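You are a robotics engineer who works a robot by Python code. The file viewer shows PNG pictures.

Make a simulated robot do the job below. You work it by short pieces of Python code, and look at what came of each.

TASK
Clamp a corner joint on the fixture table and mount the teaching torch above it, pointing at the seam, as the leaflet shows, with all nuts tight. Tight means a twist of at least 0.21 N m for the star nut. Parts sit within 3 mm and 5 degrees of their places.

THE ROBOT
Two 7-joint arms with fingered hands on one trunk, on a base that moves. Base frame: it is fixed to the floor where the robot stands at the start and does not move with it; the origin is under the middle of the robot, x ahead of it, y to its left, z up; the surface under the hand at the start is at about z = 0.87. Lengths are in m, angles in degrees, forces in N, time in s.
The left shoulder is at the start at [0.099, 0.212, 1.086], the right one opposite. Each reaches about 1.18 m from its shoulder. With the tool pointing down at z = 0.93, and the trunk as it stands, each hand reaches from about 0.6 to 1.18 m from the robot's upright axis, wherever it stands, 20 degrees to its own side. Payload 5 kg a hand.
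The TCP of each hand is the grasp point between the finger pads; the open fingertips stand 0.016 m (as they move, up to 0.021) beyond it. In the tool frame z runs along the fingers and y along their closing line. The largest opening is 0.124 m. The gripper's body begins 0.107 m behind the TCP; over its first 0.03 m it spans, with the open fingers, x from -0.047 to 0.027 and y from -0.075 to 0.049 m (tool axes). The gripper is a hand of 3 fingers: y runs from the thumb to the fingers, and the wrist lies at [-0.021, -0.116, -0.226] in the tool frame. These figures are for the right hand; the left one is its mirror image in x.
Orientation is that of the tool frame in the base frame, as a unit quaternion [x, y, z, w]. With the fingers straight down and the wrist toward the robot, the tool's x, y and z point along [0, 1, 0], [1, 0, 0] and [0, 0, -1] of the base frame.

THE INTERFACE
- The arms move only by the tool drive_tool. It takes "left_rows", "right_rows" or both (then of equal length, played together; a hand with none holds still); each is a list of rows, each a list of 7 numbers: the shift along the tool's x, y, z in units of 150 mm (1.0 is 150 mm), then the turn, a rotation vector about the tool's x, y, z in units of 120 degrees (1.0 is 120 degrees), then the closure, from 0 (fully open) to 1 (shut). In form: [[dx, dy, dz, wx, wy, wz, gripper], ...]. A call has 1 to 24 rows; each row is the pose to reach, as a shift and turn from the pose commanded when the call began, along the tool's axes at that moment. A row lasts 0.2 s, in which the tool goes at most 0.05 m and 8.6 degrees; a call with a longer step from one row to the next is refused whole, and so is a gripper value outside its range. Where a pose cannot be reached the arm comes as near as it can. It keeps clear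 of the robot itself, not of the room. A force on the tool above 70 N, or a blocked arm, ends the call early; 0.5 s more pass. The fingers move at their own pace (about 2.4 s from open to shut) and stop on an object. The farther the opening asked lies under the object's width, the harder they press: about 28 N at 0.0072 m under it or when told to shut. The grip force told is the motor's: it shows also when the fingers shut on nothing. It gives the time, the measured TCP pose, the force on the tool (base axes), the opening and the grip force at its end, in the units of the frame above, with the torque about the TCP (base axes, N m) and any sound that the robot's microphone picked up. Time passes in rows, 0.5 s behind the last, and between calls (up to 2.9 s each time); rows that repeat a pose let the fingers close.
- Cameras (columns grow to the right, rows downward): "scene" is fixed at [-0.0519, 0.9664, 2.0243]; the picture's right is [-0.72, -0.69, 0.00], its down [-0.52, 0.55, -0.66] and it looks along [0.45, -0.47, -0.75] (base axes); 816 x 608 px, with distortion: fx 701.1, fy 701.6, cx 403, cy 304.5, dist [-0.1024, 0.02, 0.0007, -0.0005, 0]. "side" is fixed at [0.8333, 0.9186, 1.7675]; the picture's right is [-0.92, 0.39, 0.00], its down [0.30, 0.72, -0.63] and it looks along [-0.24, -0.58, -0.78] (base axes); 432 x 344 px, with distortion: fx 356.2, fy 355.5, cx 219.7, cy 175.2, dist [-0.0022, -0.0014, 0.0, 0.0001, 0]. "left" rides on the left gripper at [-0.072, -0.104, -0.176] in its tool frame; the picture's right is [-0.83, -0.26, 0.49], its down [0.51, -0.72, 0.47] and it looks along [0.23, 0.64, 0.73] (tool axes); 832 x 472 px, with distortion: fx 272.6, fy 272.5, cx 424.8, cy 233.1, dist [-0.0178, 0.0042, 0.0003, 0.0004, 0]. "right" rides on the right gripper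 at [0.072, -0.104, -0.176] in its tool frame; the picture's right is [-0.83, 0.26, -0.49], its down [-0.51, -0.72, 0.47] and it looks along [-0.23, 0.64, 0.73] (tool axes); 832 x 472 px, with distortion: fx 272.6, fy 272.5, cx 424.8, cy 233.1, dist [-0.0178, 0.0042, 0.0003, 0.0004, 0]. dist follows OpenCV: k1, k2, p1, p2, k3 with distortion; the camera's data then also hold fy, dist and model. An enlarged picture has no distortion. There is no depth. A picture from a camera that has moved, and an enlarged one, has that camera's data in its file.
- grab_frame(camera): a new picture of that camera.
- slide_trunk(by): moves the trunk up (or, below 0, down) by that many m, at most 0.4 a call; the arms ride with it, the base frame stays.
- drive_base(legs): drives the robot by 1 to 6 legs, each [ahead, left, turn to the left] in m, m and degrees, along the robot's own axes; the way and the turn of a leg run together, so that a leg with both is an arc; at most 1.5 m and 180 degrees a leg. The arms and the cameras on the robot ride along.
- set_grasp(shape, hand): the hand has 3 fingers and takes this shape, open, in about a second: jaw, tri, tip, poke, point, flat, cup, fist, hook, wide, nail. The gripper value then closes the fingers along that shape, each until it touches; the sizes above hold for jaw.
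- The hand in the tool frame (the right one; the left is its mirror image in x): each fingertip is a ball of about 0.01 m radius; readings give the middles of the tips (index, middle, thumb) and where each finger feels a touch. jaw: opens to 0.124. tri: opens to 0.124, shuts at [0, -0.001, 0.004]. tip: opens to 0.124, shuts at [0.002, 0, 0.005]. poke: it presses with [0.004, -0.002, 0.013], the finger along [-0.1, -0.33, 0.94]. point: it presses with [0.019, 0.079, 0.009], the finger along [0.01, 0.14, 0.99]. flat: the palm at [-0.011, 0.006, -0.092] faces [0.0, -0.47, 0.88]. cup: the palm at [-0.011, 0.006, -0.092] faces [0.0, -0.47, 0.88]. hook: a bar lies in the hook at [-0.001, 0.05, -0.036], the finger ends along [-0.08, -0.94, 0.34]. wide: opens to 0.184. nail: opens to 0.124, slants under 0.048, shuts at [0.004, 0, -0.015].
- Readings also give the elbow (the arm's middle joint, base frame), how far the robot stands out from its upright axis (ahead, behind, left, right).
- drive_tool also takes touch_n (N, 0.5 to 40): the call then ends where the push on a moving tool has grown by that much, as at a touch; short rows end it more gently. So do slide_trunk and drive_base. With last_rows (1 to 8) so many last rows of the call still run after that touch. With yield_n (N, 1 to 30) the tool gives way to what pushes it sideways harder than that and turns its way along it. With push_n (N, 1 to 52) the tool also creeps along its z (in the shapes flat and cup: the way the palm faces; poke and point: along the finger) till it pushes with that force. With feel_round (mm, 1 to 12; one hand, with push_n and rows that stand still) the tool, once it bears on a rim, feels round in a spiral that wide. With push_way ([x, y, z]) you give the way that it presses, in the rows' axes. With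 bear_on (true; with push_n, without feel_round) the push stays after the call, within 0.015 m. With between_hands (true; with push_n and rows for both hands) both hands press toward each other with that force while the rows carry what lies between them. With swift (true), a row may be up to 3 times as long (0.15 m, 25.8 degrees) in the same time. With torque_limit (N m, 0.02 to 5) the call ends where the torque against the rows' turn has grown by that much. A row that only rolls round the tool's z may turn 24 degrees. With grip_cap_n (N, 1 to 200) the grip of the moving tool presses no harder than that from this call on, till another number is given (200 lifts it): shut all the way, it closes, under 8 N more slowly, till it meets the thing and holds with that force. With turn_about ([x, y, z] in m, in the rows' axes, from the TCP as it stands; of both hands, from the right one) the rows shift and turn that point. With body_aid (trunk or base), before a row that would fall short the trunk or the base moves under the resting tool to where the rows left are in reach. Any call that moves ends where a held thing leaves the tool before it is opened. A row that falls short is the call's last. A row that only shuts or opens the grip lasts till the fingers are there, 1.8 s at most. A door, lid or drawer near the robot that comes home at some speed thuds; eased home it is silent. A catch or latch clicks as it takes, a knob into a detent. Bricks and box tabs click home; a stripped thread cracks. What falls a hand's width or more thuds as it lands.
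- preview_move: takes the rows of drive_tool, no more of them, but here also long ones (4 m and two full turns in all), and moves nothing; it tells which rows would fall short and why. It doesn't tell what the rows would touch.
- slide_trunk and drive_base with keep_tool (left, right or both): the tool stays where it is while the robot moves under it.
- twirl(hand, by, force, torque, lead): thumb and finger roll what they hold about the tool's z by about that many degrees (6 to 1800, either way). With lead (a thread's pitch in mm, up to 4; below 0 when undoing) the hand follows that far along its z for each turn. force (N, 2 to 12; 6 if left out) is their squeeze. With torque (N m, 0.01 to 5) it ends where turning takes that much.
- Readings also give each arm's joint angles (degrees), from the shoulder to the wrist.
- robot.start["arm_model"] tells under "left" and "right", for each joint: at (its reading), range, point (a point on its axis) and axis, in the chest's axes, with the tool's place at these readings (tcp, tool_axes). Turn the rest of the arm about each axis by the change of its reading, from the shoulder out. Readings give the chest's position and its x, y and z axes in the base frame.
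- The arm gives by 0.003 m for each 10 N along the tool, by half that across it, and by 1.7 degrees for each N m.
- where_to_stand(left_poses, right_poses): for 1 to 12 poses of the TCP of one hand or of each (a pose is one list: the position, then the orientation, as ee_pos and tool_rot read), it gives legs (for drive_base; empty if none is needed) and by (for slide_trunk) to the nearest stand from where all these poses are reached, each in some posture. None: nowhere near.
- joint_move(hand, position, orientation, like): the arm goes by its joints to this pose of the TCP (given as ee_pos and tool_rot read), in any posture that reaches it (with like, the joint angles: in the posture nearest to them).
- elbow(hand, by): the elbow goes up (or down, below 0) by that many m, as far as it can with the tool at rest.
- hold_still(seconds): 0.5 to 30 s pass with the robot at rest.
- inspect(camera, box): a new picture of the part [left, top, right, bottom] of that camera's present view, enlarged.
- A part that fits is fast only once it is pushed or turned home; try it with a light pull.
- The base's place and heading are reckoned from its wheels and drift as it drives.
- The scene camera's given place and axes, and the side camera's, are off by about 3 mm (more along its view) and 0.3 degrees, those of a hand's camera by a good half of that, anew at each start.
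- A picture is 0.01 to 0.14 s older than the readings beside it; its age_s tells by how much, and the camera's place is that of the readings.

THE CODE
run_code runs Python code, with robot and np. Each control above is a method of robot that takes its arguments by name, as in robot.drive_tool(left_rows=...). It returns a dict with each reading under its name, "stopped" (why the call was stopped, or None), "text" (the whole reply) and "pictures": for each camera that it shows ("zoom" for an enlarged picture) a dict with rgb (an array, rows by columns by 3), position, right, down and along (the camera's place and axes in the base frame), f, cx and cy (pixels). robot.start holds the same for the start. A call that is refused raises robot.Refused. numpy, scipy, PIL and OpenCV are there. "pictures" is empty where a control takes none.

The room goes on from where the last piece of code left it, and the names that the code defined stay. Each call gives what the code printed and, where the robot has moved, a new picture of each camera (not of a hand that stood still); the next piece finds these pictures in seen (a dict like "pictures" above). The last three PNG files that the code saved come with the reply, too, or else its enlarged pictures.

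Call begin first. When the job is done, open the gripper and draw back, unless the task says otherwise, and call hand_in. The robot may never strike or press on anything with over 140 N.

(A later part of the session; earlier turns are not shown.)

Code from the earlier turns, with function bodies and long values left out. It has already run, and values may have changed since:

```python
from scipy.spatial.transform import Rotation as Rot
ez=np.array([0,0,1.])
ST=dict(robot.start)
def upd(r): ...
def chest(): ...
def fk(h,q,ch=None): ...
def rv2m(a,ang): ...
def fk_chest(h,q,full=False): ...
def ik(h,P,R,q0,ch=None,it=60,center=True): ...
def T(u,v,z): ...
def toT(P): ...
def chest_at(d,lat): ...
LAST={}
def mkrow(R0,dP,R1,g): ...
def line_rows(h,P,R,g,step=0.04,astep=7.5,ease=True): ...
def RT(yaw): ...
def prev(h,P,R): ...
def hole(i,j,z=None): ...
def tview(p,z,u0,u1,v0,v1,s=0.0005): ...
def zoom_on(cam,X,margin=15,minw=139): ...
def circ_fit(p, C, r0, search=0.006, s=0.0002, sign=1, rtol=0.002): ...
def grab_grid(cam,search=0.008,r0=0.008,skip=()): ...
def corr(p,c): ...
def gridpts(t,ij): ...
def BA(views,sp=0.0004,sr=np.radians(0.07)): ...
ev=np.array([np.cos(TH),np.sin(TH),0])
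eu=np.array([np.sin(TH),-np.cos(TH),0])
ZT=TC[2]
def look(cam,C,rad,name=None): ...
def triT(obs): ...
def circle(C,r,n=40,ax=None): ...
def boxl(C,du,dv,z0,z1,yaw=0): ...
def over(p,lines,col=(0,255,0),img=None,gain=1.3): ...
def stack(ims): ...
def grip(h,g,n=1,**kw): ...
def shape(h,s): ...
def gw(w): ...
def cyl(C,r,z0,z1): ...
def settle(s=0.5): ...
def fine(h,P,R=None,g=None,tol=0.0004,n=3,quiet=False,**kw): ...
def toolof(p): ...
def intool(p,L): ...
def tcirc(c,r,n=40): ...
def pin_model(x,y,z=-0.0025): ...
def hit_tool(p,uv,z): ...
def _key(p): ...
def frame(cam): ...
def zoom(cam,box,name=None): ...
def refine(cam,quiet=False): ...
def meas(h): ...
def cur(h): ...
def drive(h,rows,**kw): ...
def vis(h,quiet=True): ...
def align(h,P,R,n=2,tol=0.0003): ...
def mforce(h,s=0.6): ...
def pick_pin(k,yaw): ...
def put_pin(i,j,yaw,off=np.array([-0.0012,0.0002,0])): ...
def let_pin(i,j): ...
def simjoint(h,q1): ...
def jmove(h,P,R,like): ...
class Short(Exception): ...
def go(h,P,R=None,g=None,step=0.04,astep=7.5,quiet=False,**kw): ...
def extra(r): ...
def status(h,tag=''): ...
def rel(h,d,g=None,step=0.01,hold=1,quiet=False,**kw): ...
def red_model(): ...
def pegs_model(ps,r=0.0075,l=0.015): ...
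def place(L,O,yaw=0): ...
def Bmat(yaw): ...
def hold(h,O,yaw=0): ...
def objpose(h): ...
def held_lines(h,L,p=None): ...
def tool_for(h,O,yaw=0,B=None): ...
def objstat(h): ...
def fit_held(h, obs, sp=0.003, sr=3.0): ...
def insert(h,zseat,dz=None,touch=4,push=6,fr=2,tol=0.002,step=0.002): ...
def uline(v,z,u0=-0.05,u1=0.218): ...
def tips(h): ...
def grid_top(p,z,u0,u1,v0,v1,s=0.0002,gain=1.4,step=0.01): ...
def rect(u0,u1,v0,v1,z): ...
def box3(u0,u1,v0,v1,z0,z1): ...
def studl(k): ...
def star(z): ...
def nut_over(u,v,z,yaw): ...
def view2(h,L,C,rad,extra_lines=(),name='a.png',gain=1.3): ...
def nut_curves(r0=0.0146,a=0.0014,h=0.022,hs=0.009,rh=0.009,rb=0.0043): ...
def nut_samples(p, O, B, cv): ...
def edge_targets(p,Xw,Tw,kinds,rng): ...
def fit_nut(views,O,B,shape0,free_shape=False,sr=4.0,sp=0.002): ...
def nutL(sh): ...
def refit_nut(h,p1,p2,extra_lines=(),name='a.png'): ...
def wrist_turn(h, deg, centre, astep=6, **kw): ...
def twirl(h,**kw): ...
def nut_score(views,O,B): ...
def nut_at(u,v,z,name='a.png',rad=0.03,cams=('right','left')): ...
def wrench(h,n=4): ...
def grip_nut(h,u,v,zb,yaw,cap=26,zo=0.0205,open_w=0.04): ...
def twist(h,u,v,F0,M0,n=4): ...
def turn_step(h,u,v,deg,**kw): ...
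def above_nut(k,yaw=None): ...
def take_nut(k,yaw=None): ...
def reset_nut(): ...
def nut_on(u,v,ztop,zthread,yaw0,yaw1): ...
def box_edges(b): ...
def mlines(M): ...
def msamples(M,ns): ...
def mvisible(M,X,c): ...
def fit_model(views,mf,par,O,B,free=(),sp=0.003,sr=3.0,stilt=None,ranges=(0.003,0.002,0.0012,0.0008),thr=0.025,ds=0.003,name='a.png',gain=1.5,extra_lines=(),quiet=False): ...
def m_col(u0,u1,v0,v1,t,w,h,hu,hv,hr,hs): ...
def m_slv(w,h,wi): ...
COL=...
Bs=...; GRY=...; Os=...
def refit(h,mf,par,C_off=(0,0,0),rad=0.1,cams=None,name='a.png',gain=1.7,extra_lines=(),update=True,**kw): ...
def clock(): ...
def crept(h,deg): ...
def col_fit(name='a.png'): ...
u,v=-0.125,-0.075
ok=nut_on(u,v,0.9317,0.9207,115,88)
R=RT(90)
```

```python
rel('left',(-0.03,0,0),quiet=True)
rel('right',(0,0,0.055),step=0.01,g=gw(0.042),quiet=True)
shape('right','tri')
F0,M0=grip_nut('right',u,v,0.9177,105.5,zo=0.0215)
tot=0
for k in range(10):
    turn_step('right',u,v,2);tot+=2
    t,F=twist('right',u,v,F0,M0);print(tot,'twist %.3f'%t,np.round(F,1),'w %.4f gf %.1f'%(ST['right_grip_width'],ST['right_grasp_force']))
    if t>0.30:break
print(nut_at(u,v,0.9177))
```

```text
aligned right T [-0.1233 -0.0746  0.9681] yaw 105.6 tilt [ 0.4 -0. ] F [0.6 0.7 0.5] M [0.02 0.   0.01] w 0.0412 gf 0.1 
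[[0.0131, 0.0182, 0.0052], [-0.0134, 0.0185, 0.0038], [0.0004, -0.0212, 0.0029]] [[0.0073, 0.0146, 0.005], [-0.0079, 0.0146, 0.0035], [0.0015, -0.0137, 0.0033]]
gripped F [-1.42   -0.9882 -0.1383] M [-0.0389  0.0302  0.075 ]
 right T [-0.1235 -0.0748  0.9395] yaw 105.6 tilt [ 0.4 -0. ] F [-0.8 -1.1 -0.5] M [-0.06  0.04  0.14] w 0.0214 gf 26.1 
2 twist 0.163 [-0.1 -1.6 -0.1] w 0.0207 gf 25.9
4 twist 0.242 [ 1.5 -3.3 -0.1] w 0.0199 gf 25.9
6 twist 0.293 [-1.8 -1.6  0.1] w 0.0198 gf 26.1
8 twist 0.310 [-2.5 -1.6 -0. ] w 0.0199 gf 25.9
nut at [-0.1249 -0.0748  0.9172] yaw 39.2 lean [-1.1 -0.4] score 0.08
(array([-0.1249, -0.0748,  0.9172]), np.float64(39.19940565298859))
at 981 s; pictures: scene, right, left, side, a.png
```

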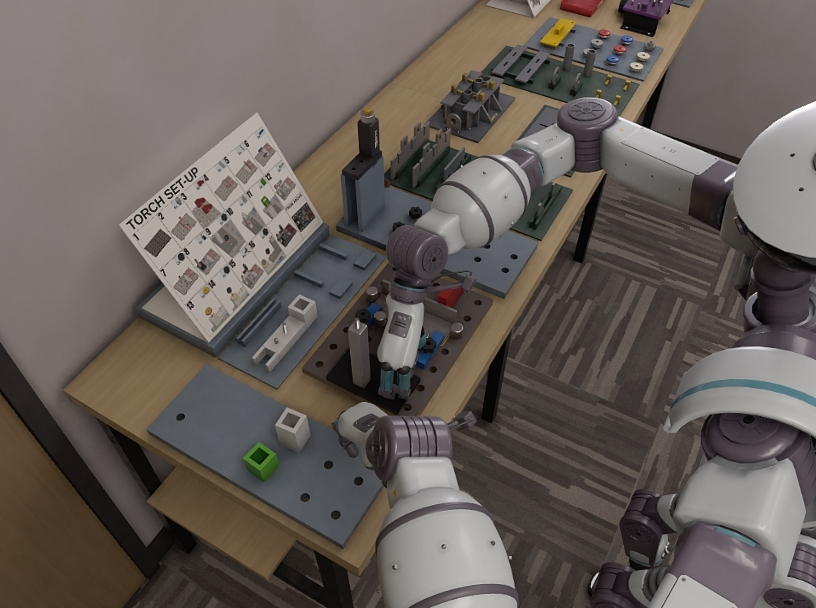

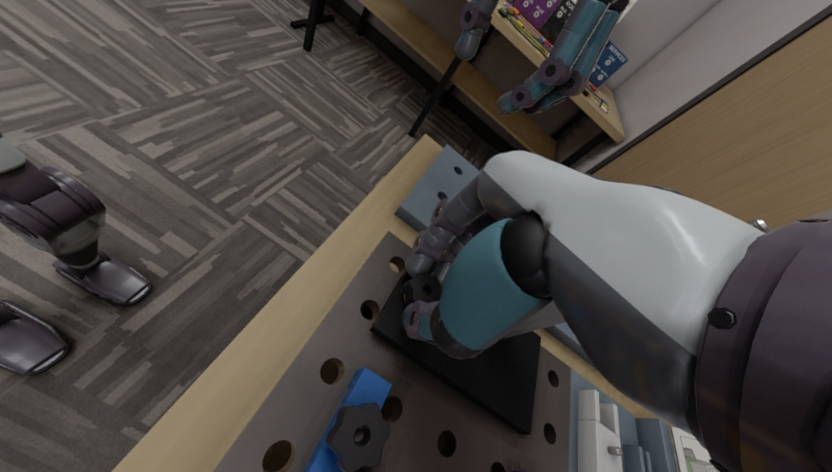

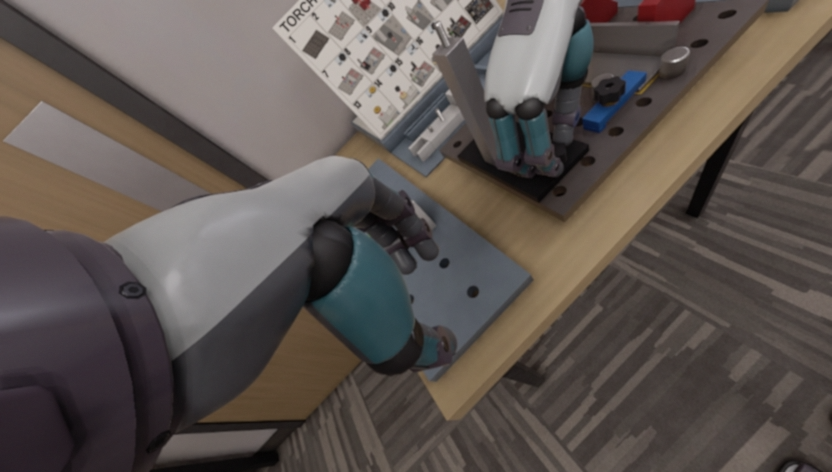

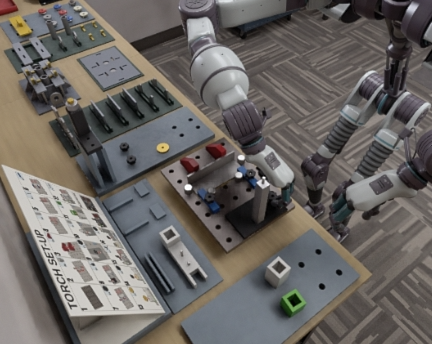

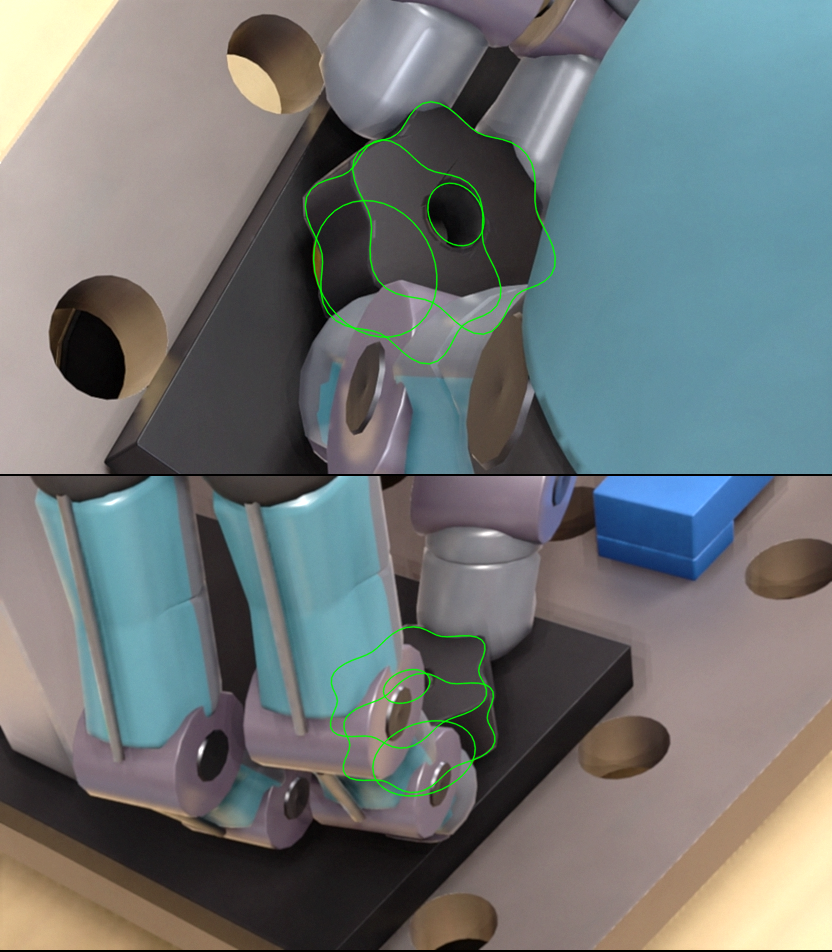

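```python
t,F=twist('right',u,v,F0,M0,8);print('twist %.3f'%t,F,LAST['r'].get('right_touch'))
turn_step('right',u,v,-4)
t,F=twist('right',u,v,F0,M0,3);print('twist %.3f'%t,F)
grip('right',gw(0.042),3);status('right')
rel('right',(0,0,0.04),step=0.005,quiet=True)
print(nut_at(u,v,0.9177))
```

```text
twist 0.286 [-2.7228 -1.2758  0.0429] [[0.0074, 0.0152, 0.006], [-0.0091, 0.0139, 0.0047], [0.0005, -0.0142, 0.0031]]
twist 0.115 [-2.3213  1.701   0.0083]
 right T [-0.1244 -0.0753  0.9394] yaw 102.2 tilt [0.  0.3] F [-0.6  0.2  0.8] M [ 0.    0.01 -0.01] w 0.0424 gf 0.0 
nut at [-0.1255 -0.0752  0.9176] yaw 39.3 lean [1.3 0.7] score 0.08
(array([-0.1255, -0.0752,  0.9176]), np.float64(39.280247374379094))
at 991 s; pictures: scene, right, side, a.png
```

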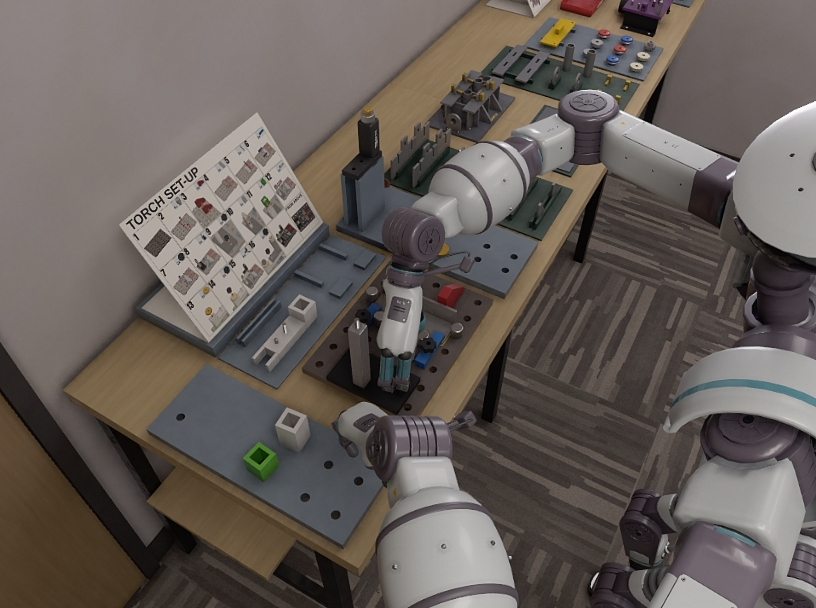

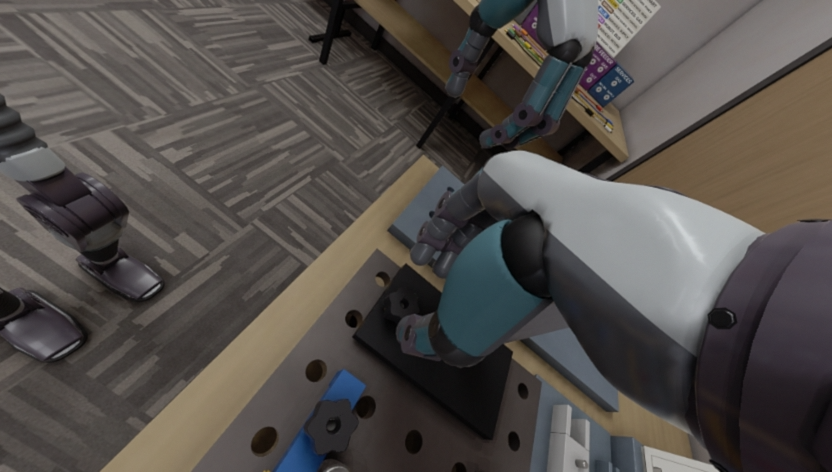

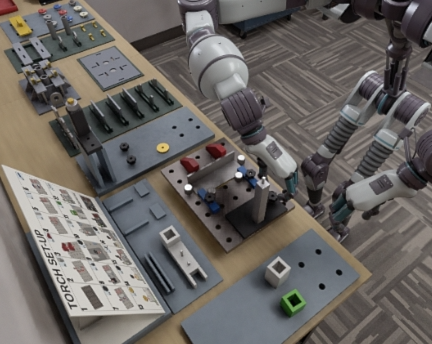

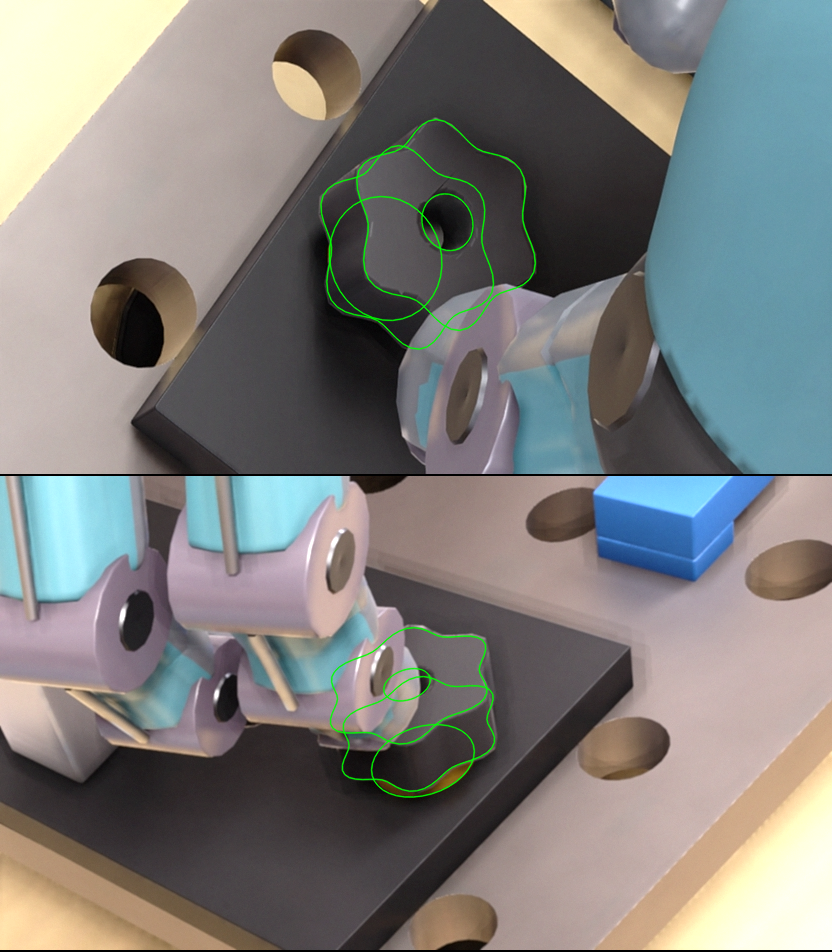

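```python
go('right',T(-0.09,-0.085,1.03),100,step=0.02)
go('right',T(0.05,0.0,1.08),35)
def RL(yaw,th):
    a=np.radians(yaw);V=-eu*np.sin(a)+ev*np.cos(a)
    return Rot.from_rotvec(-V*np.radians(th)).as_matrix()@RT(yaw)
go('left',T(-0.31,0.02,1.04),0);print(ST['left_joint angles'],ST['left_elbow'])
for P in [T(-0.2977,0.0576,0.917),T(-0.15,0,1.16),T(-0.15,0,0.966),T(-0.3755,0.0748,0.899)]:
    prev('left',P,RL(3,40))
```

```text
right T [-0.0897 -0.0849  1.0303] yaw 100.0 tilt [ 0.1 -0. ] F [ 0.3 -0.2  0.8] M [ 0.02 -0.    0.  ] w 0.0424 gf 0.1 
 right T [0.0508 0.0001 1.0805] yaw 35.0 tilt [ 0.1 -0.1] F [-0.3  0.2 -0.2] M [-0.02  0.01  0.01] w 0.0421 gf 0.1 
 left T [-0.3099  0.0193  1.0393] yaw 0.0 tilt [-0.  -0.1] F [ 0.5  0.2 -1. ] M [-0.03 -0.03  0.  ] w 0.0552 gf 0.0 
[86.1, 65.4, -60.9, 117.4, 54.6, -74.7, 50.6] [0.0234, 0.8468, 1.1987]
every row is in reach
left fingertips at the last pose, as now bent (base frame): [[0.597, 0.628, 0.921], [0.59, 0.646, 0.905], [0.52, 0.617, 0.913]]
every row is in reach
left fingertips at the last pose, as now bent (base frame): [[0.576, 0.471, 1.164], [0.57, 0.489, 1.148], [0.499, 0.46, 1.156]]
every row is in reach
left fingertips at the last pose, as now bent (base frame): [[0.576, 0.471, 0.97], [0.57, 0.489, 0.954], [0.499, 0.46, 0.962]]
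every row is in reach
left fingertips at the last pose, as now bent (base frame): [[0.595, 0.708, 0.903], [0.589, 0.726, 0.887], [0.518, 0.697, 0.895]]
at 996 s; pictures: scene, right, left, side
```

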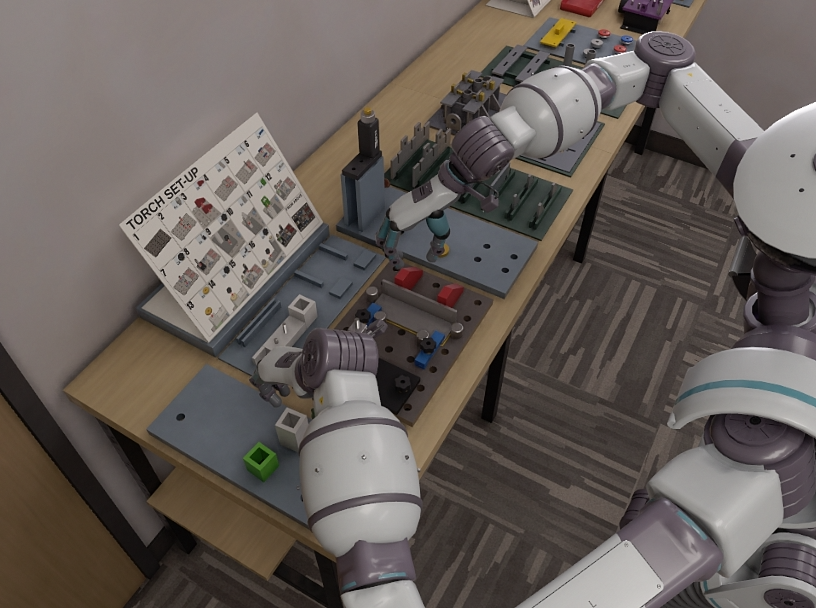

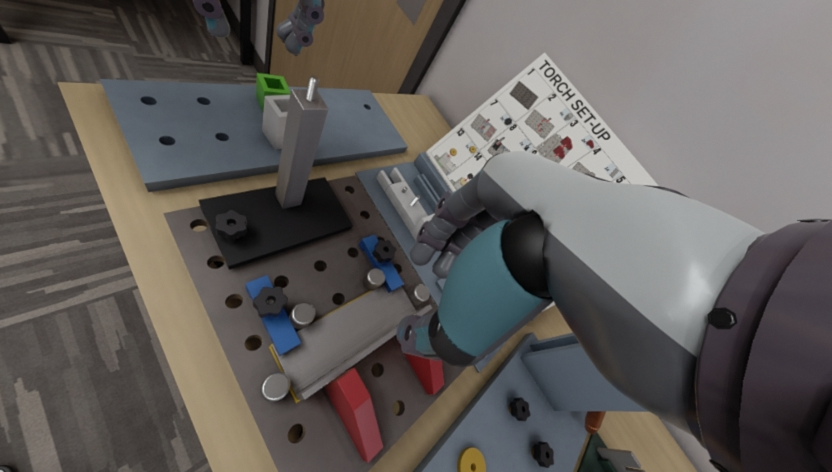

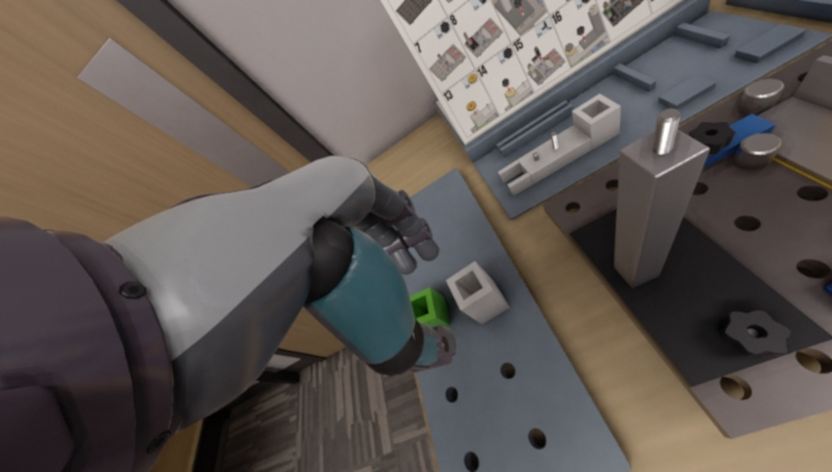

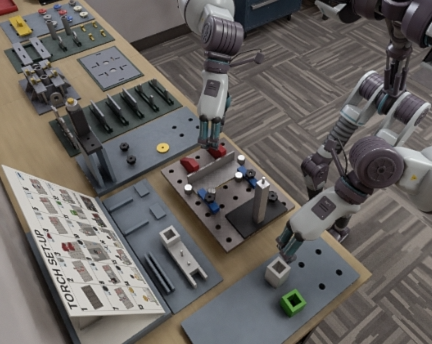

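```python
vis('left');vis('right')
def m_post(w,h,hs,rs):
    return dict(boxes=[(-w,w,-w,w,0.012,h)],curves=[tcirc((0,0,hs),rs)])
C=T(-0.15,0,1.02)
Op,Bp,POST=fit_model([look('left',C,0.10),look('right',C,0.10)],m_post,dict(w=0.0123,h=0.1755,hs=0.197,rs=0.0035),T(-0.15,0.0005,ZT),Bmat(-0.4),free=['w','h','hs','rs'],name='b.png')
print('post top',toT(Op+Bp[:,2]*POST['h']))
h='left'
R=RL(5.26,40)
go(h,T(-0.2977,0.0576,1.0),R,g=gw(0.072));print(ST['left_joint angles'],toT(np.array(ST['left_elbow'])))
vis(h);status(h)
C=T(-0.2977,0.0576,0.91)
Os,Bs,_=fit_model([look('left',C,0.06),look('right',C,0.06)],m_slv,GRY,Os,Bs,stilt=0.1,gain=1.2)
```

```text
fit [-0.15    0.0003  0.9055] yaw 0.57 lean [0.03 0.03] n [141, 142] med mm 0.16 {'w': np.float64(0.0122), 'h': np.float64(0.1758), 'hs': np.float64(0.1971), 'rs': np.float64(0.004)}
post top [-0.15    0.0003  1.0813]
 left T [-0.2976  0.0576  0.9996] yaw 5.2 tilt [36.7  3.4] F [ 0.4 -1.  -0.4] M [ 0.04  0.01 -0.02] w 0.0690 gf 0.1 
[71.5, 70.0, -55.7, 106.0, 80.2, -36.5, 49.2] [-0.6539 -0.4655  1.1758]
 left T [-0.2983  0.0581  0.9993] yaw 5.2 tilt [36.8  3.3] F [ 0.4 -1.  -0.4] M [ 0.04  0.01 -0.02] w 0.0690 gf 0.1 
fit [-0.2974  0.0589  0.8688] yaw 5.21 lean [-0.18 -0.12] n [47, 115] med mm 0.07 {}
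at 998 s; pictures: scene, left, side, b.png, a.png
```

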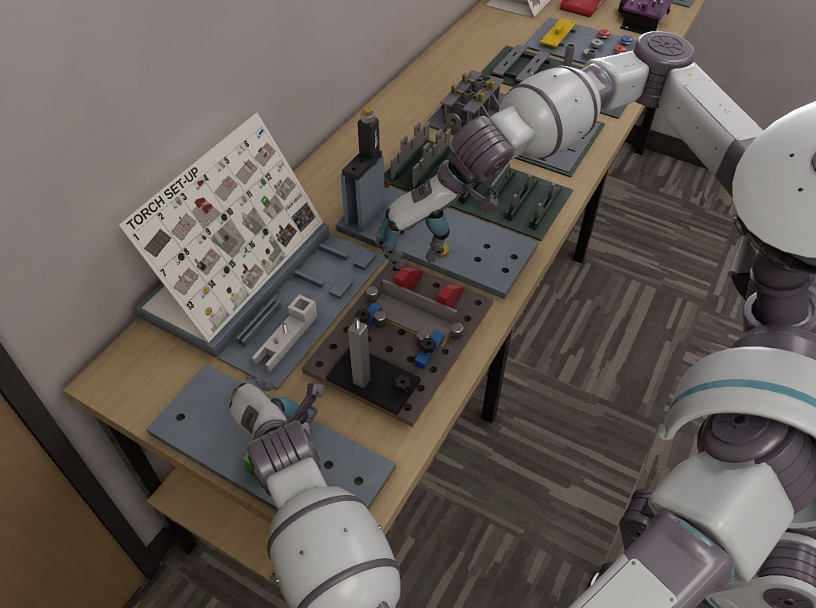

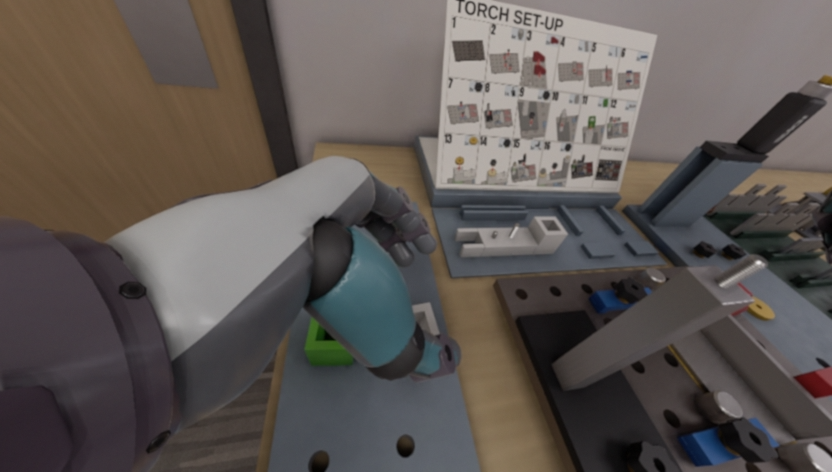

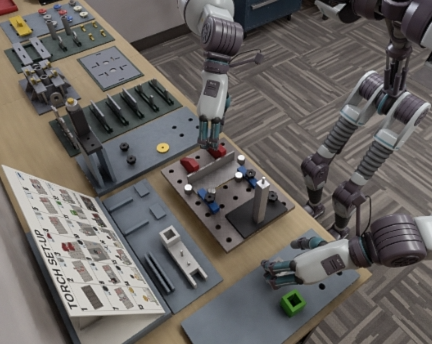

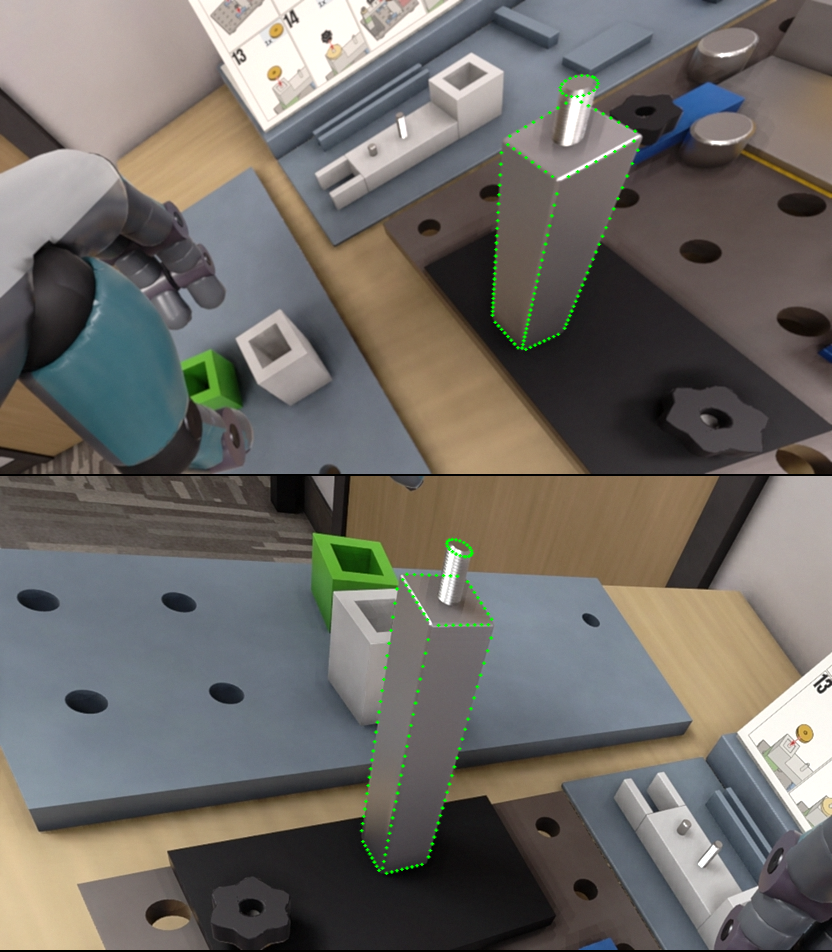

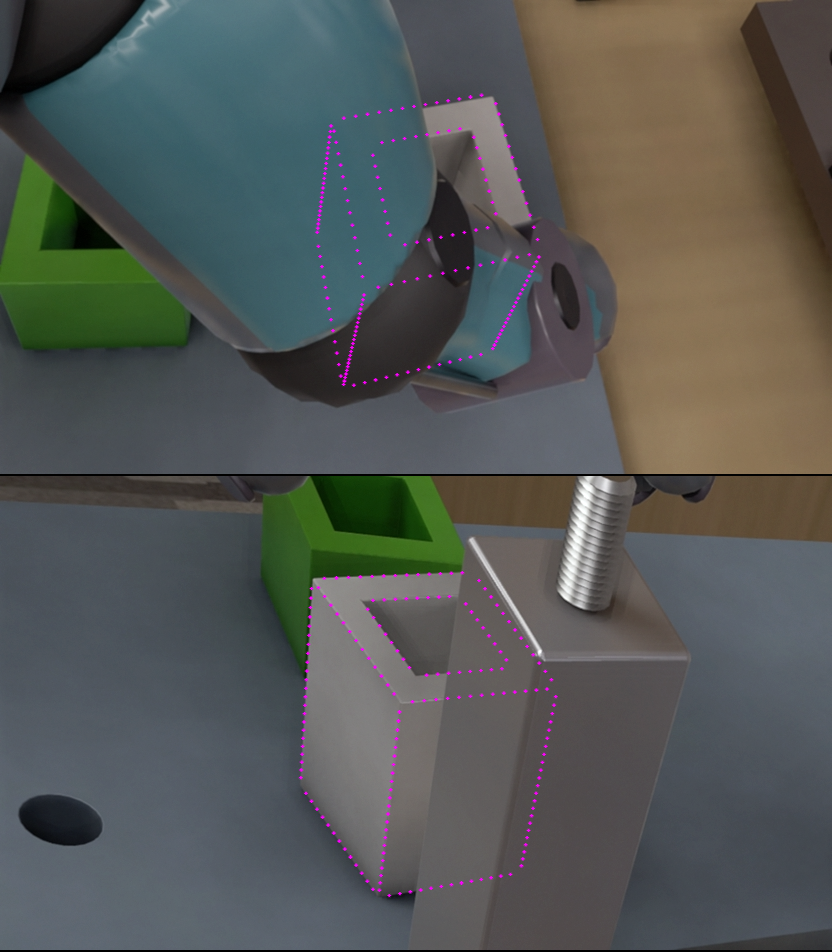

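```python
R=RL(5.26,40);Cg=T(-0.2976,0.058,0.917)-R[:,2]*0.004
align(h,Cg+ez*0.05,R)
r=rel(h,(0,0,-0.05),step=0.004,touch_n=3)
assert not r['stopped']
grip(h,1.0,4,grip_cap_n=16);status(h);print(ST['left_fingertips'],LAST['r'].get('left_touch'))
hold(h,T(-0.2976,0.058,0.8692),5.26)
rel(h,(0,0,0.01),step=0.003);print(mforce(h))
rel(h,(0,0,0.06),step=0.01)
_=refit(h,m_slv,GRY,(0,0,0.035),0.05,gain=1.2,ranges=(0.004,0.003,0.002,0.0012,0.0008))
```

```text
aligned left T [-0.3007  0.0576  0.9698] yaw 5.2 tilt [36.7  3.4] F [ 0.1 -0.   0.7] M [ 0.01 -0.02 -0.03] w 0.0690 gf 0.1 
 left T [-0.3004  0.0574  0.9196] yaw 5.2 tilt [36.7  3.4] F [-0.7 -0.5 -0.5] M [-0.02  0.03 -0.04] w 0.0690 gf 0.0 
 left T [-0.3004  0.0574  0.9196] yaw 5.2 tilt [36.7  3.4] F [0.4 0.7 0.4] M [-0.03 -0.01  0.03] w 0.0364 gf 16.0 
[[-0.0128, 0.0263, 0.0051], [0.0115, 0.0263, 0.0053], [-0.0003, -0.0305, 0.0028]] [[-0.0123, 0.0193, 0.0047], [0.0125, 0.0192, 0.0053], [-0.0003, -0.0232, 0.0032]]
 left T [-0.3004  0.0574  0.9296] yaw 5.2 tilt [36.7  3.4] F [ 0.1  0.1 -2.9] M [ 0.01 -0.02 -0.03] w 0.0363 gf 16.0 
[ 0.0474  0.2767 -2.03  ]
 left T [-0.3001  0.0575  0.9898] yaw 5.2 tilt [36.7  3.4] F [-0.  -0.1 -2.6] M [-0.    0.03  0.01] w 0.0363 gf 16.2 
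fit [-0.2985  0.0559  0.9399] yaw 4.92 lean [ 0.35 -0.67] n [117, 157] med mm 0.07 {}
at 1008 s; pictures: scene, left, side, a.png
```

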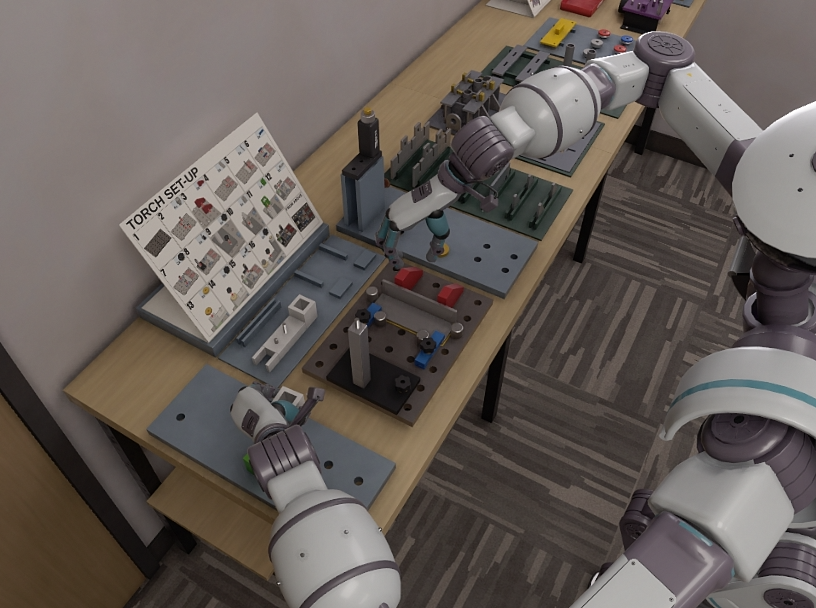

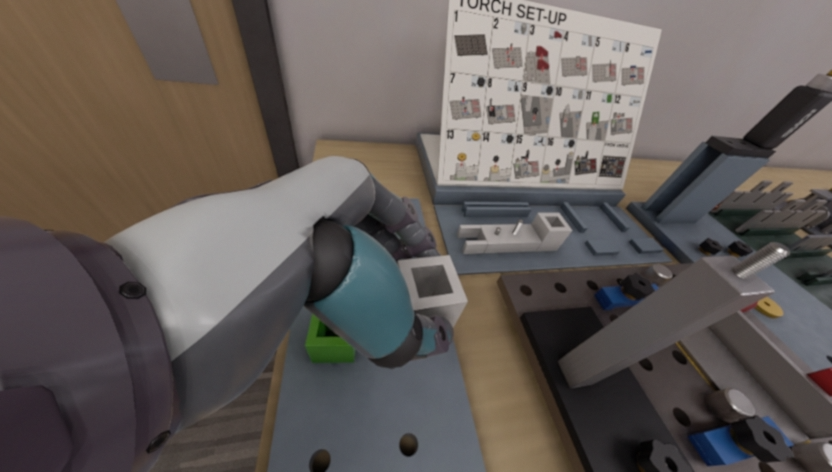

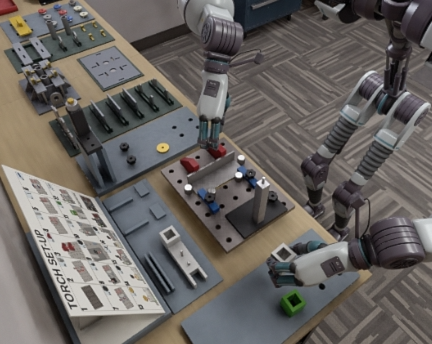

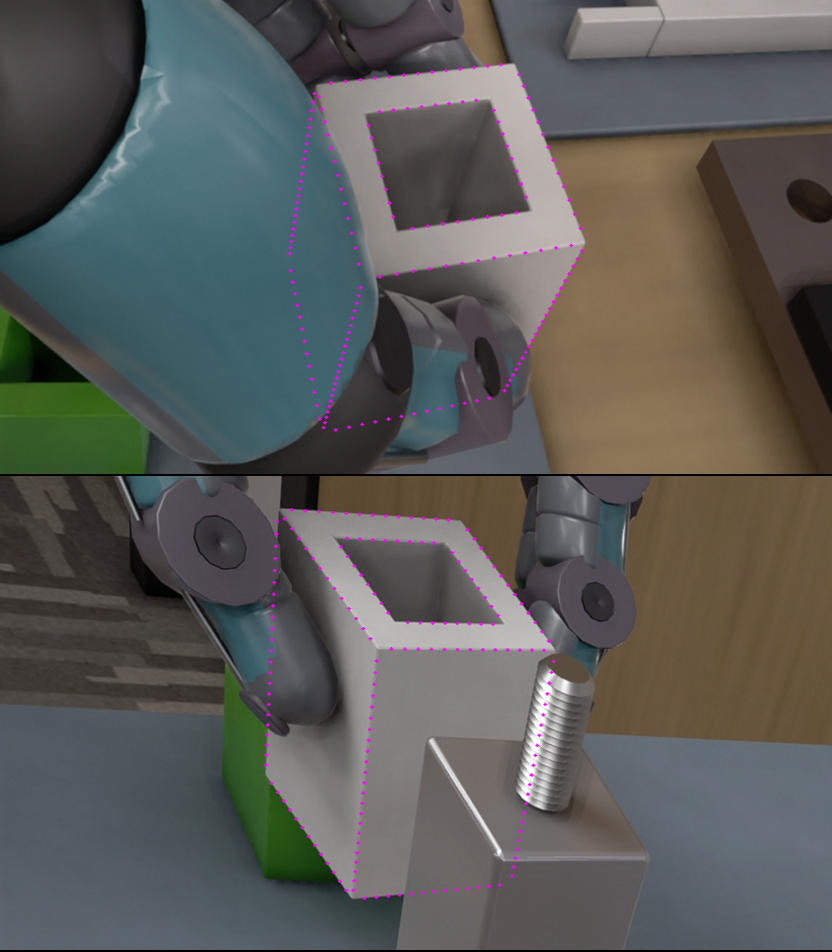

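```python
grip(h,1.0,2,grip_cap_n=22)
go('right',T(0.05,0.03,1.14),30)
P,R=tool_for(h,T(-0.29,0.04,1.118),0);go(h,P,R,step=0.03)
P,R=tool_for(h,T(-0.15,0.0003,1.115),0);go(h,P,R,step=0.02);print(ST['left_joint angles'])
pl=[Op+l@Bp.T for l in mlines(m_post(**POST))]
_=refit(h,m_slv,GRY,(0,0,0.01),0.07,gain=1.2,extra_lines=pl)
```

```text
right T [0.0504 0.0298 1.1399] yaw 30.0 tilt [ 0.  -0.1] F [-0.4 -0.3 -0.1] M [-0.02 -0.    0.01] w 0.0421 gf 0.0 
 left T [-0.291   0.0425  1.1681] yaw 0.4 tilt [36.9 -0.2] F [-0.2  0.  -2.2] M [-0.02  0.   -0.04] w 0.0349 gf 22.2 
 left T [-0.1511  0.0031  1.1655] yaw 0.3 tilt [37.1 -0.2] F [ 0.4  0.6 -2.3] M [ 0.01 -0.    0.02] w 0.0349 gf 22.4 
[86.7, 63.2, -53.4, 120.3, 74.6, -56.0, 69.3]
fit [-0.1497  0.0005  1.1153] yaw -0.11 lean [-0.24  0.66] n [120, 151] med mm 0.07 {}
at 1014 s; pictures: scene, right, left, side, a.png
```

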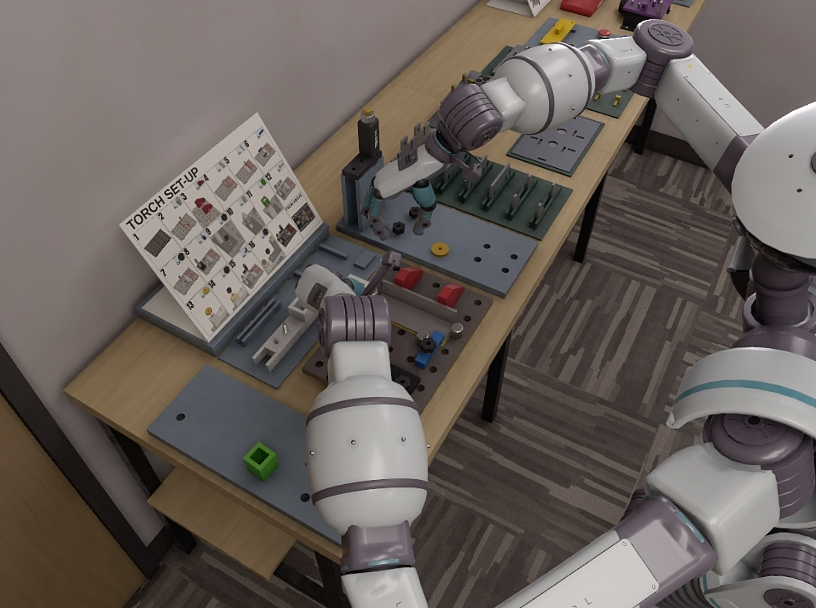

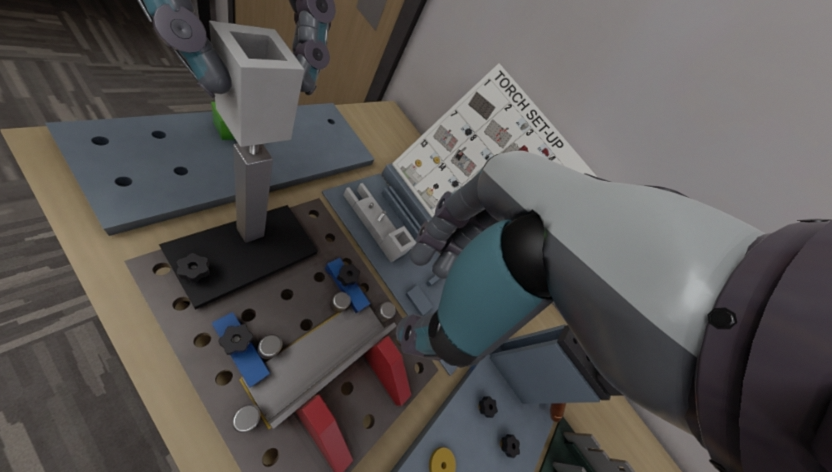

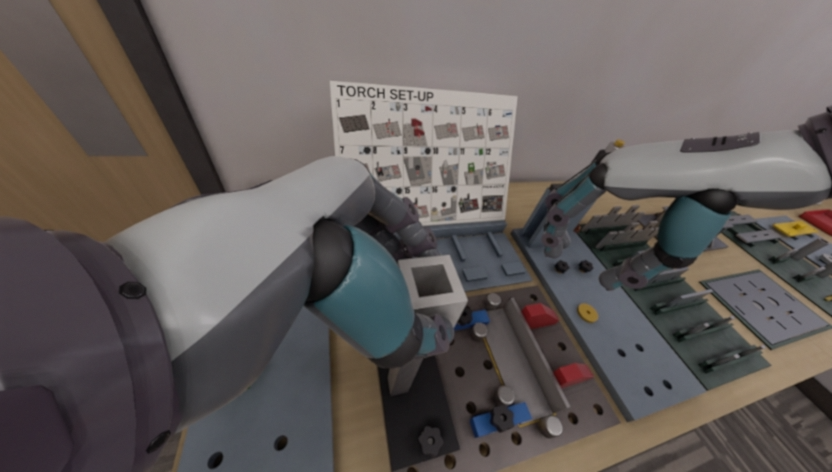

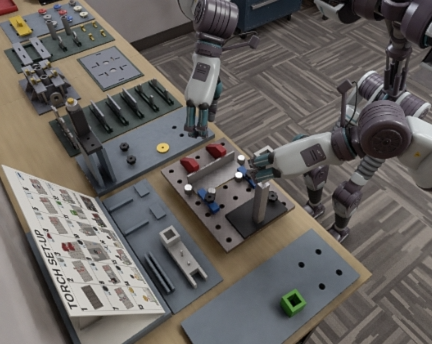

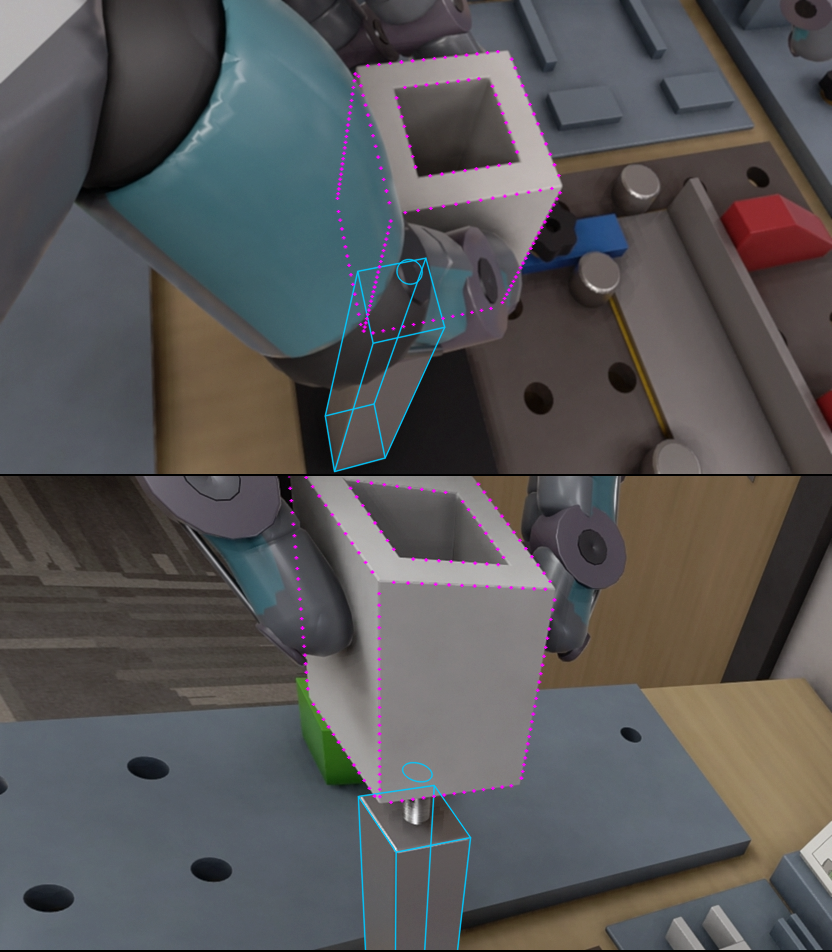

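```python
C=T(-0.13,-0.01,0.93)
Ob,Bb,_=fit_model([look('left',C,0.11),look('right',C,0.11)],m_col,COL,T(-0.15,0.0005,ZT+0.0008),Bmat(0),name=None)
YB=np.degrees(np.arctan2(Bb[:,0]@ev,Bb[:,0]@eu))
P,R=tool_for(h,T(-0.15,0.0003,1.0855),YB);go(h,P,R,step=0.005,touch_n=3)
_=refit(h,m_slv,GRY,(0,0,0.01),0.07,gain=1.2,extra_lines=pl)
P,R=tool_for(h,T(-0.15,0.0003,1.0845),YB);go(h,P,R,step=0.002,quiet=True)
_=refit(h,m_slv,GRY,(0,0,0.01),0.07,gain=1.2,extra_lines=pl)
```

```text
fit [-0.1502  0.001   0.9061] yaw -0.52 lean [ 0.12 -0.37] n [201, 259] med mm 0.15 {}
 left T [-0.1516  0.0032  1.1358] yaw -0.1 tilt [36.9  0. ] F [-0.5 -0.1 -2.6] M [-0.01  0.01  0.02] w 0.0349 gf 21.6 
fit [-0.1502  0.0003  1.0855] yaw -0.28 lean [-0.02  0.26] n [120, 167] med mm 0.07 {}
fit [-0.1502  0.0001  1.0847] yaw -0.82 lean [-0.05  0.19] n [119, 167] med mm 0.06 {}
at 1016 s; pictures: scene, left, side, a.png
```

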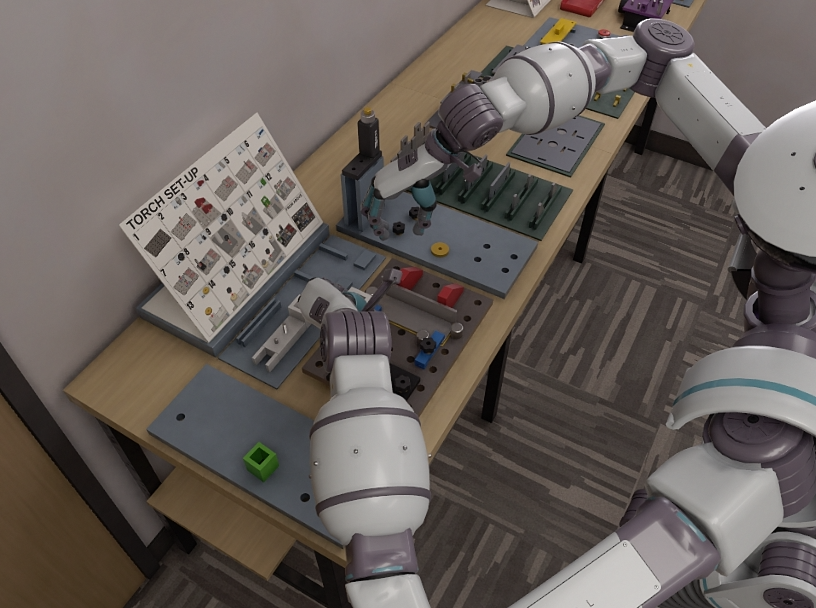

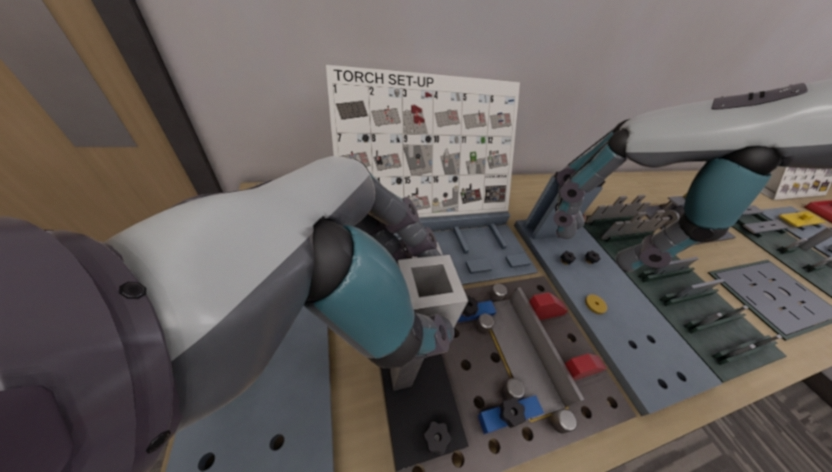

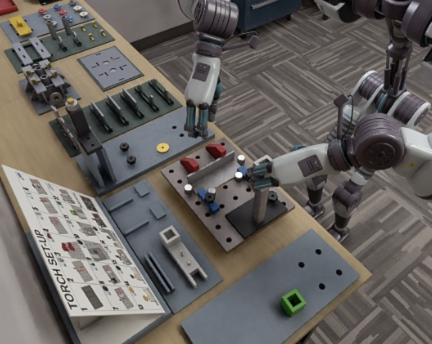

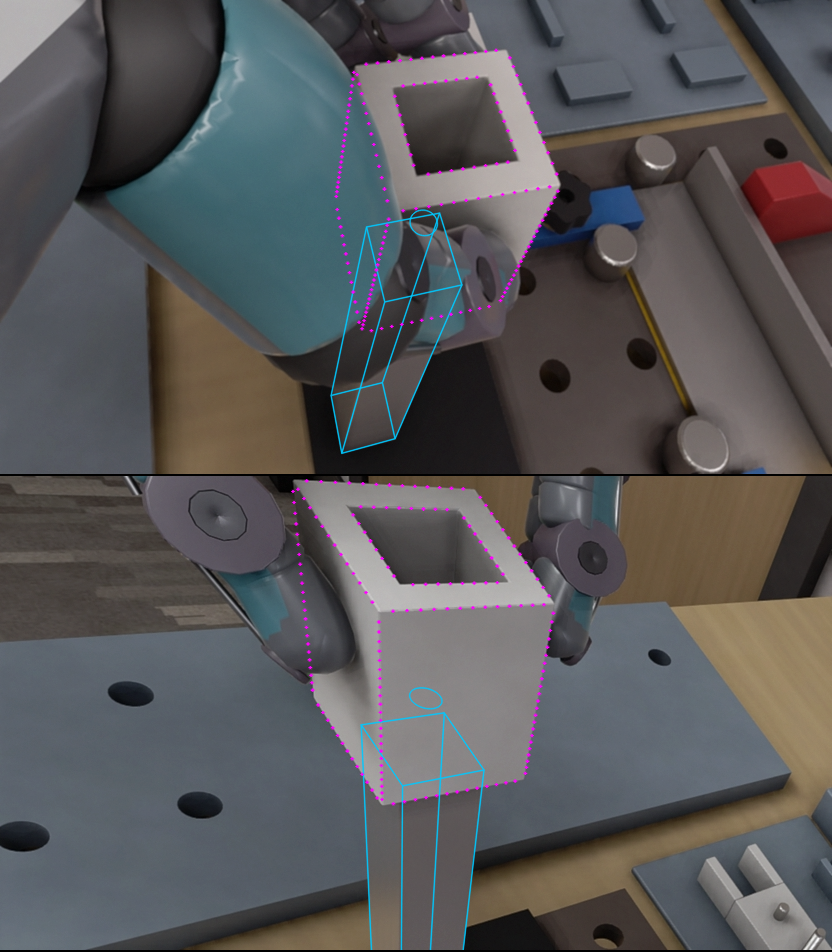

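```python
r=rel(h,(0.0001,0.0002,-0.015),step=0.001,touch_n=3);objstat(h);print(mforce(h))
if not r['stopped']:
    r=rel(h,(0,0,-0.04),step=0.003,touch_n=4);print(mforce(h));vis(h);objstat(h)
if not r['stopped']:
    r=rel(h,(0,0,-0.045),step=0.003,touch_n=4);print(mforce(h))
_=refit(h,m_slv,GRY,(0,0,0.07),0.08,gain=1.2,extra_lines=pl)
```

```text
left T [-0.1516  0.0034  1.1198] yaw -0.3 tilt [36.9 -0.2] F [ 0.2  0.6 -1.3] M [0.08 0.01 0.  ] w 0.0351 gf 22.3 
  obj [-0.15    0.0003  1.0697] yaw -0.82 up leans (u,v) [-0.04  0.18]
[-0.1912  1.0664 -1.75  ]
 left T [-0.1514  0.0034  1.0798] yaw -0.3 tilt [36.9 -0.3] F [-0.5 -0.2 -2.5] M [ 0.   -0.02  0.01] w 0.0347 gf 22.0 
[-0.2276 -0.0883 -1.88  ]
  obj [-0.1497  0.      1.0299] yaw -0.78 up leans (u,v) [-0.08  0.18]
 left T [-0.1512  0.0031  1.0351] yaw -0.3 tilt [36.9 -0.2] F [ 0.4 -1.4 -1.7] M [0.04 0.01 0.01] w 0.0347 gf 21.9 
[ 0.075  -0.5333 -2.11  ]
fit [-0.1499  0.0002  0.9837] yaw -1.05 lean [0.21 0.16] n [101, 155] med mm 0.12 {}
at 1028 s; pictures: scene, left, side, a.png
```

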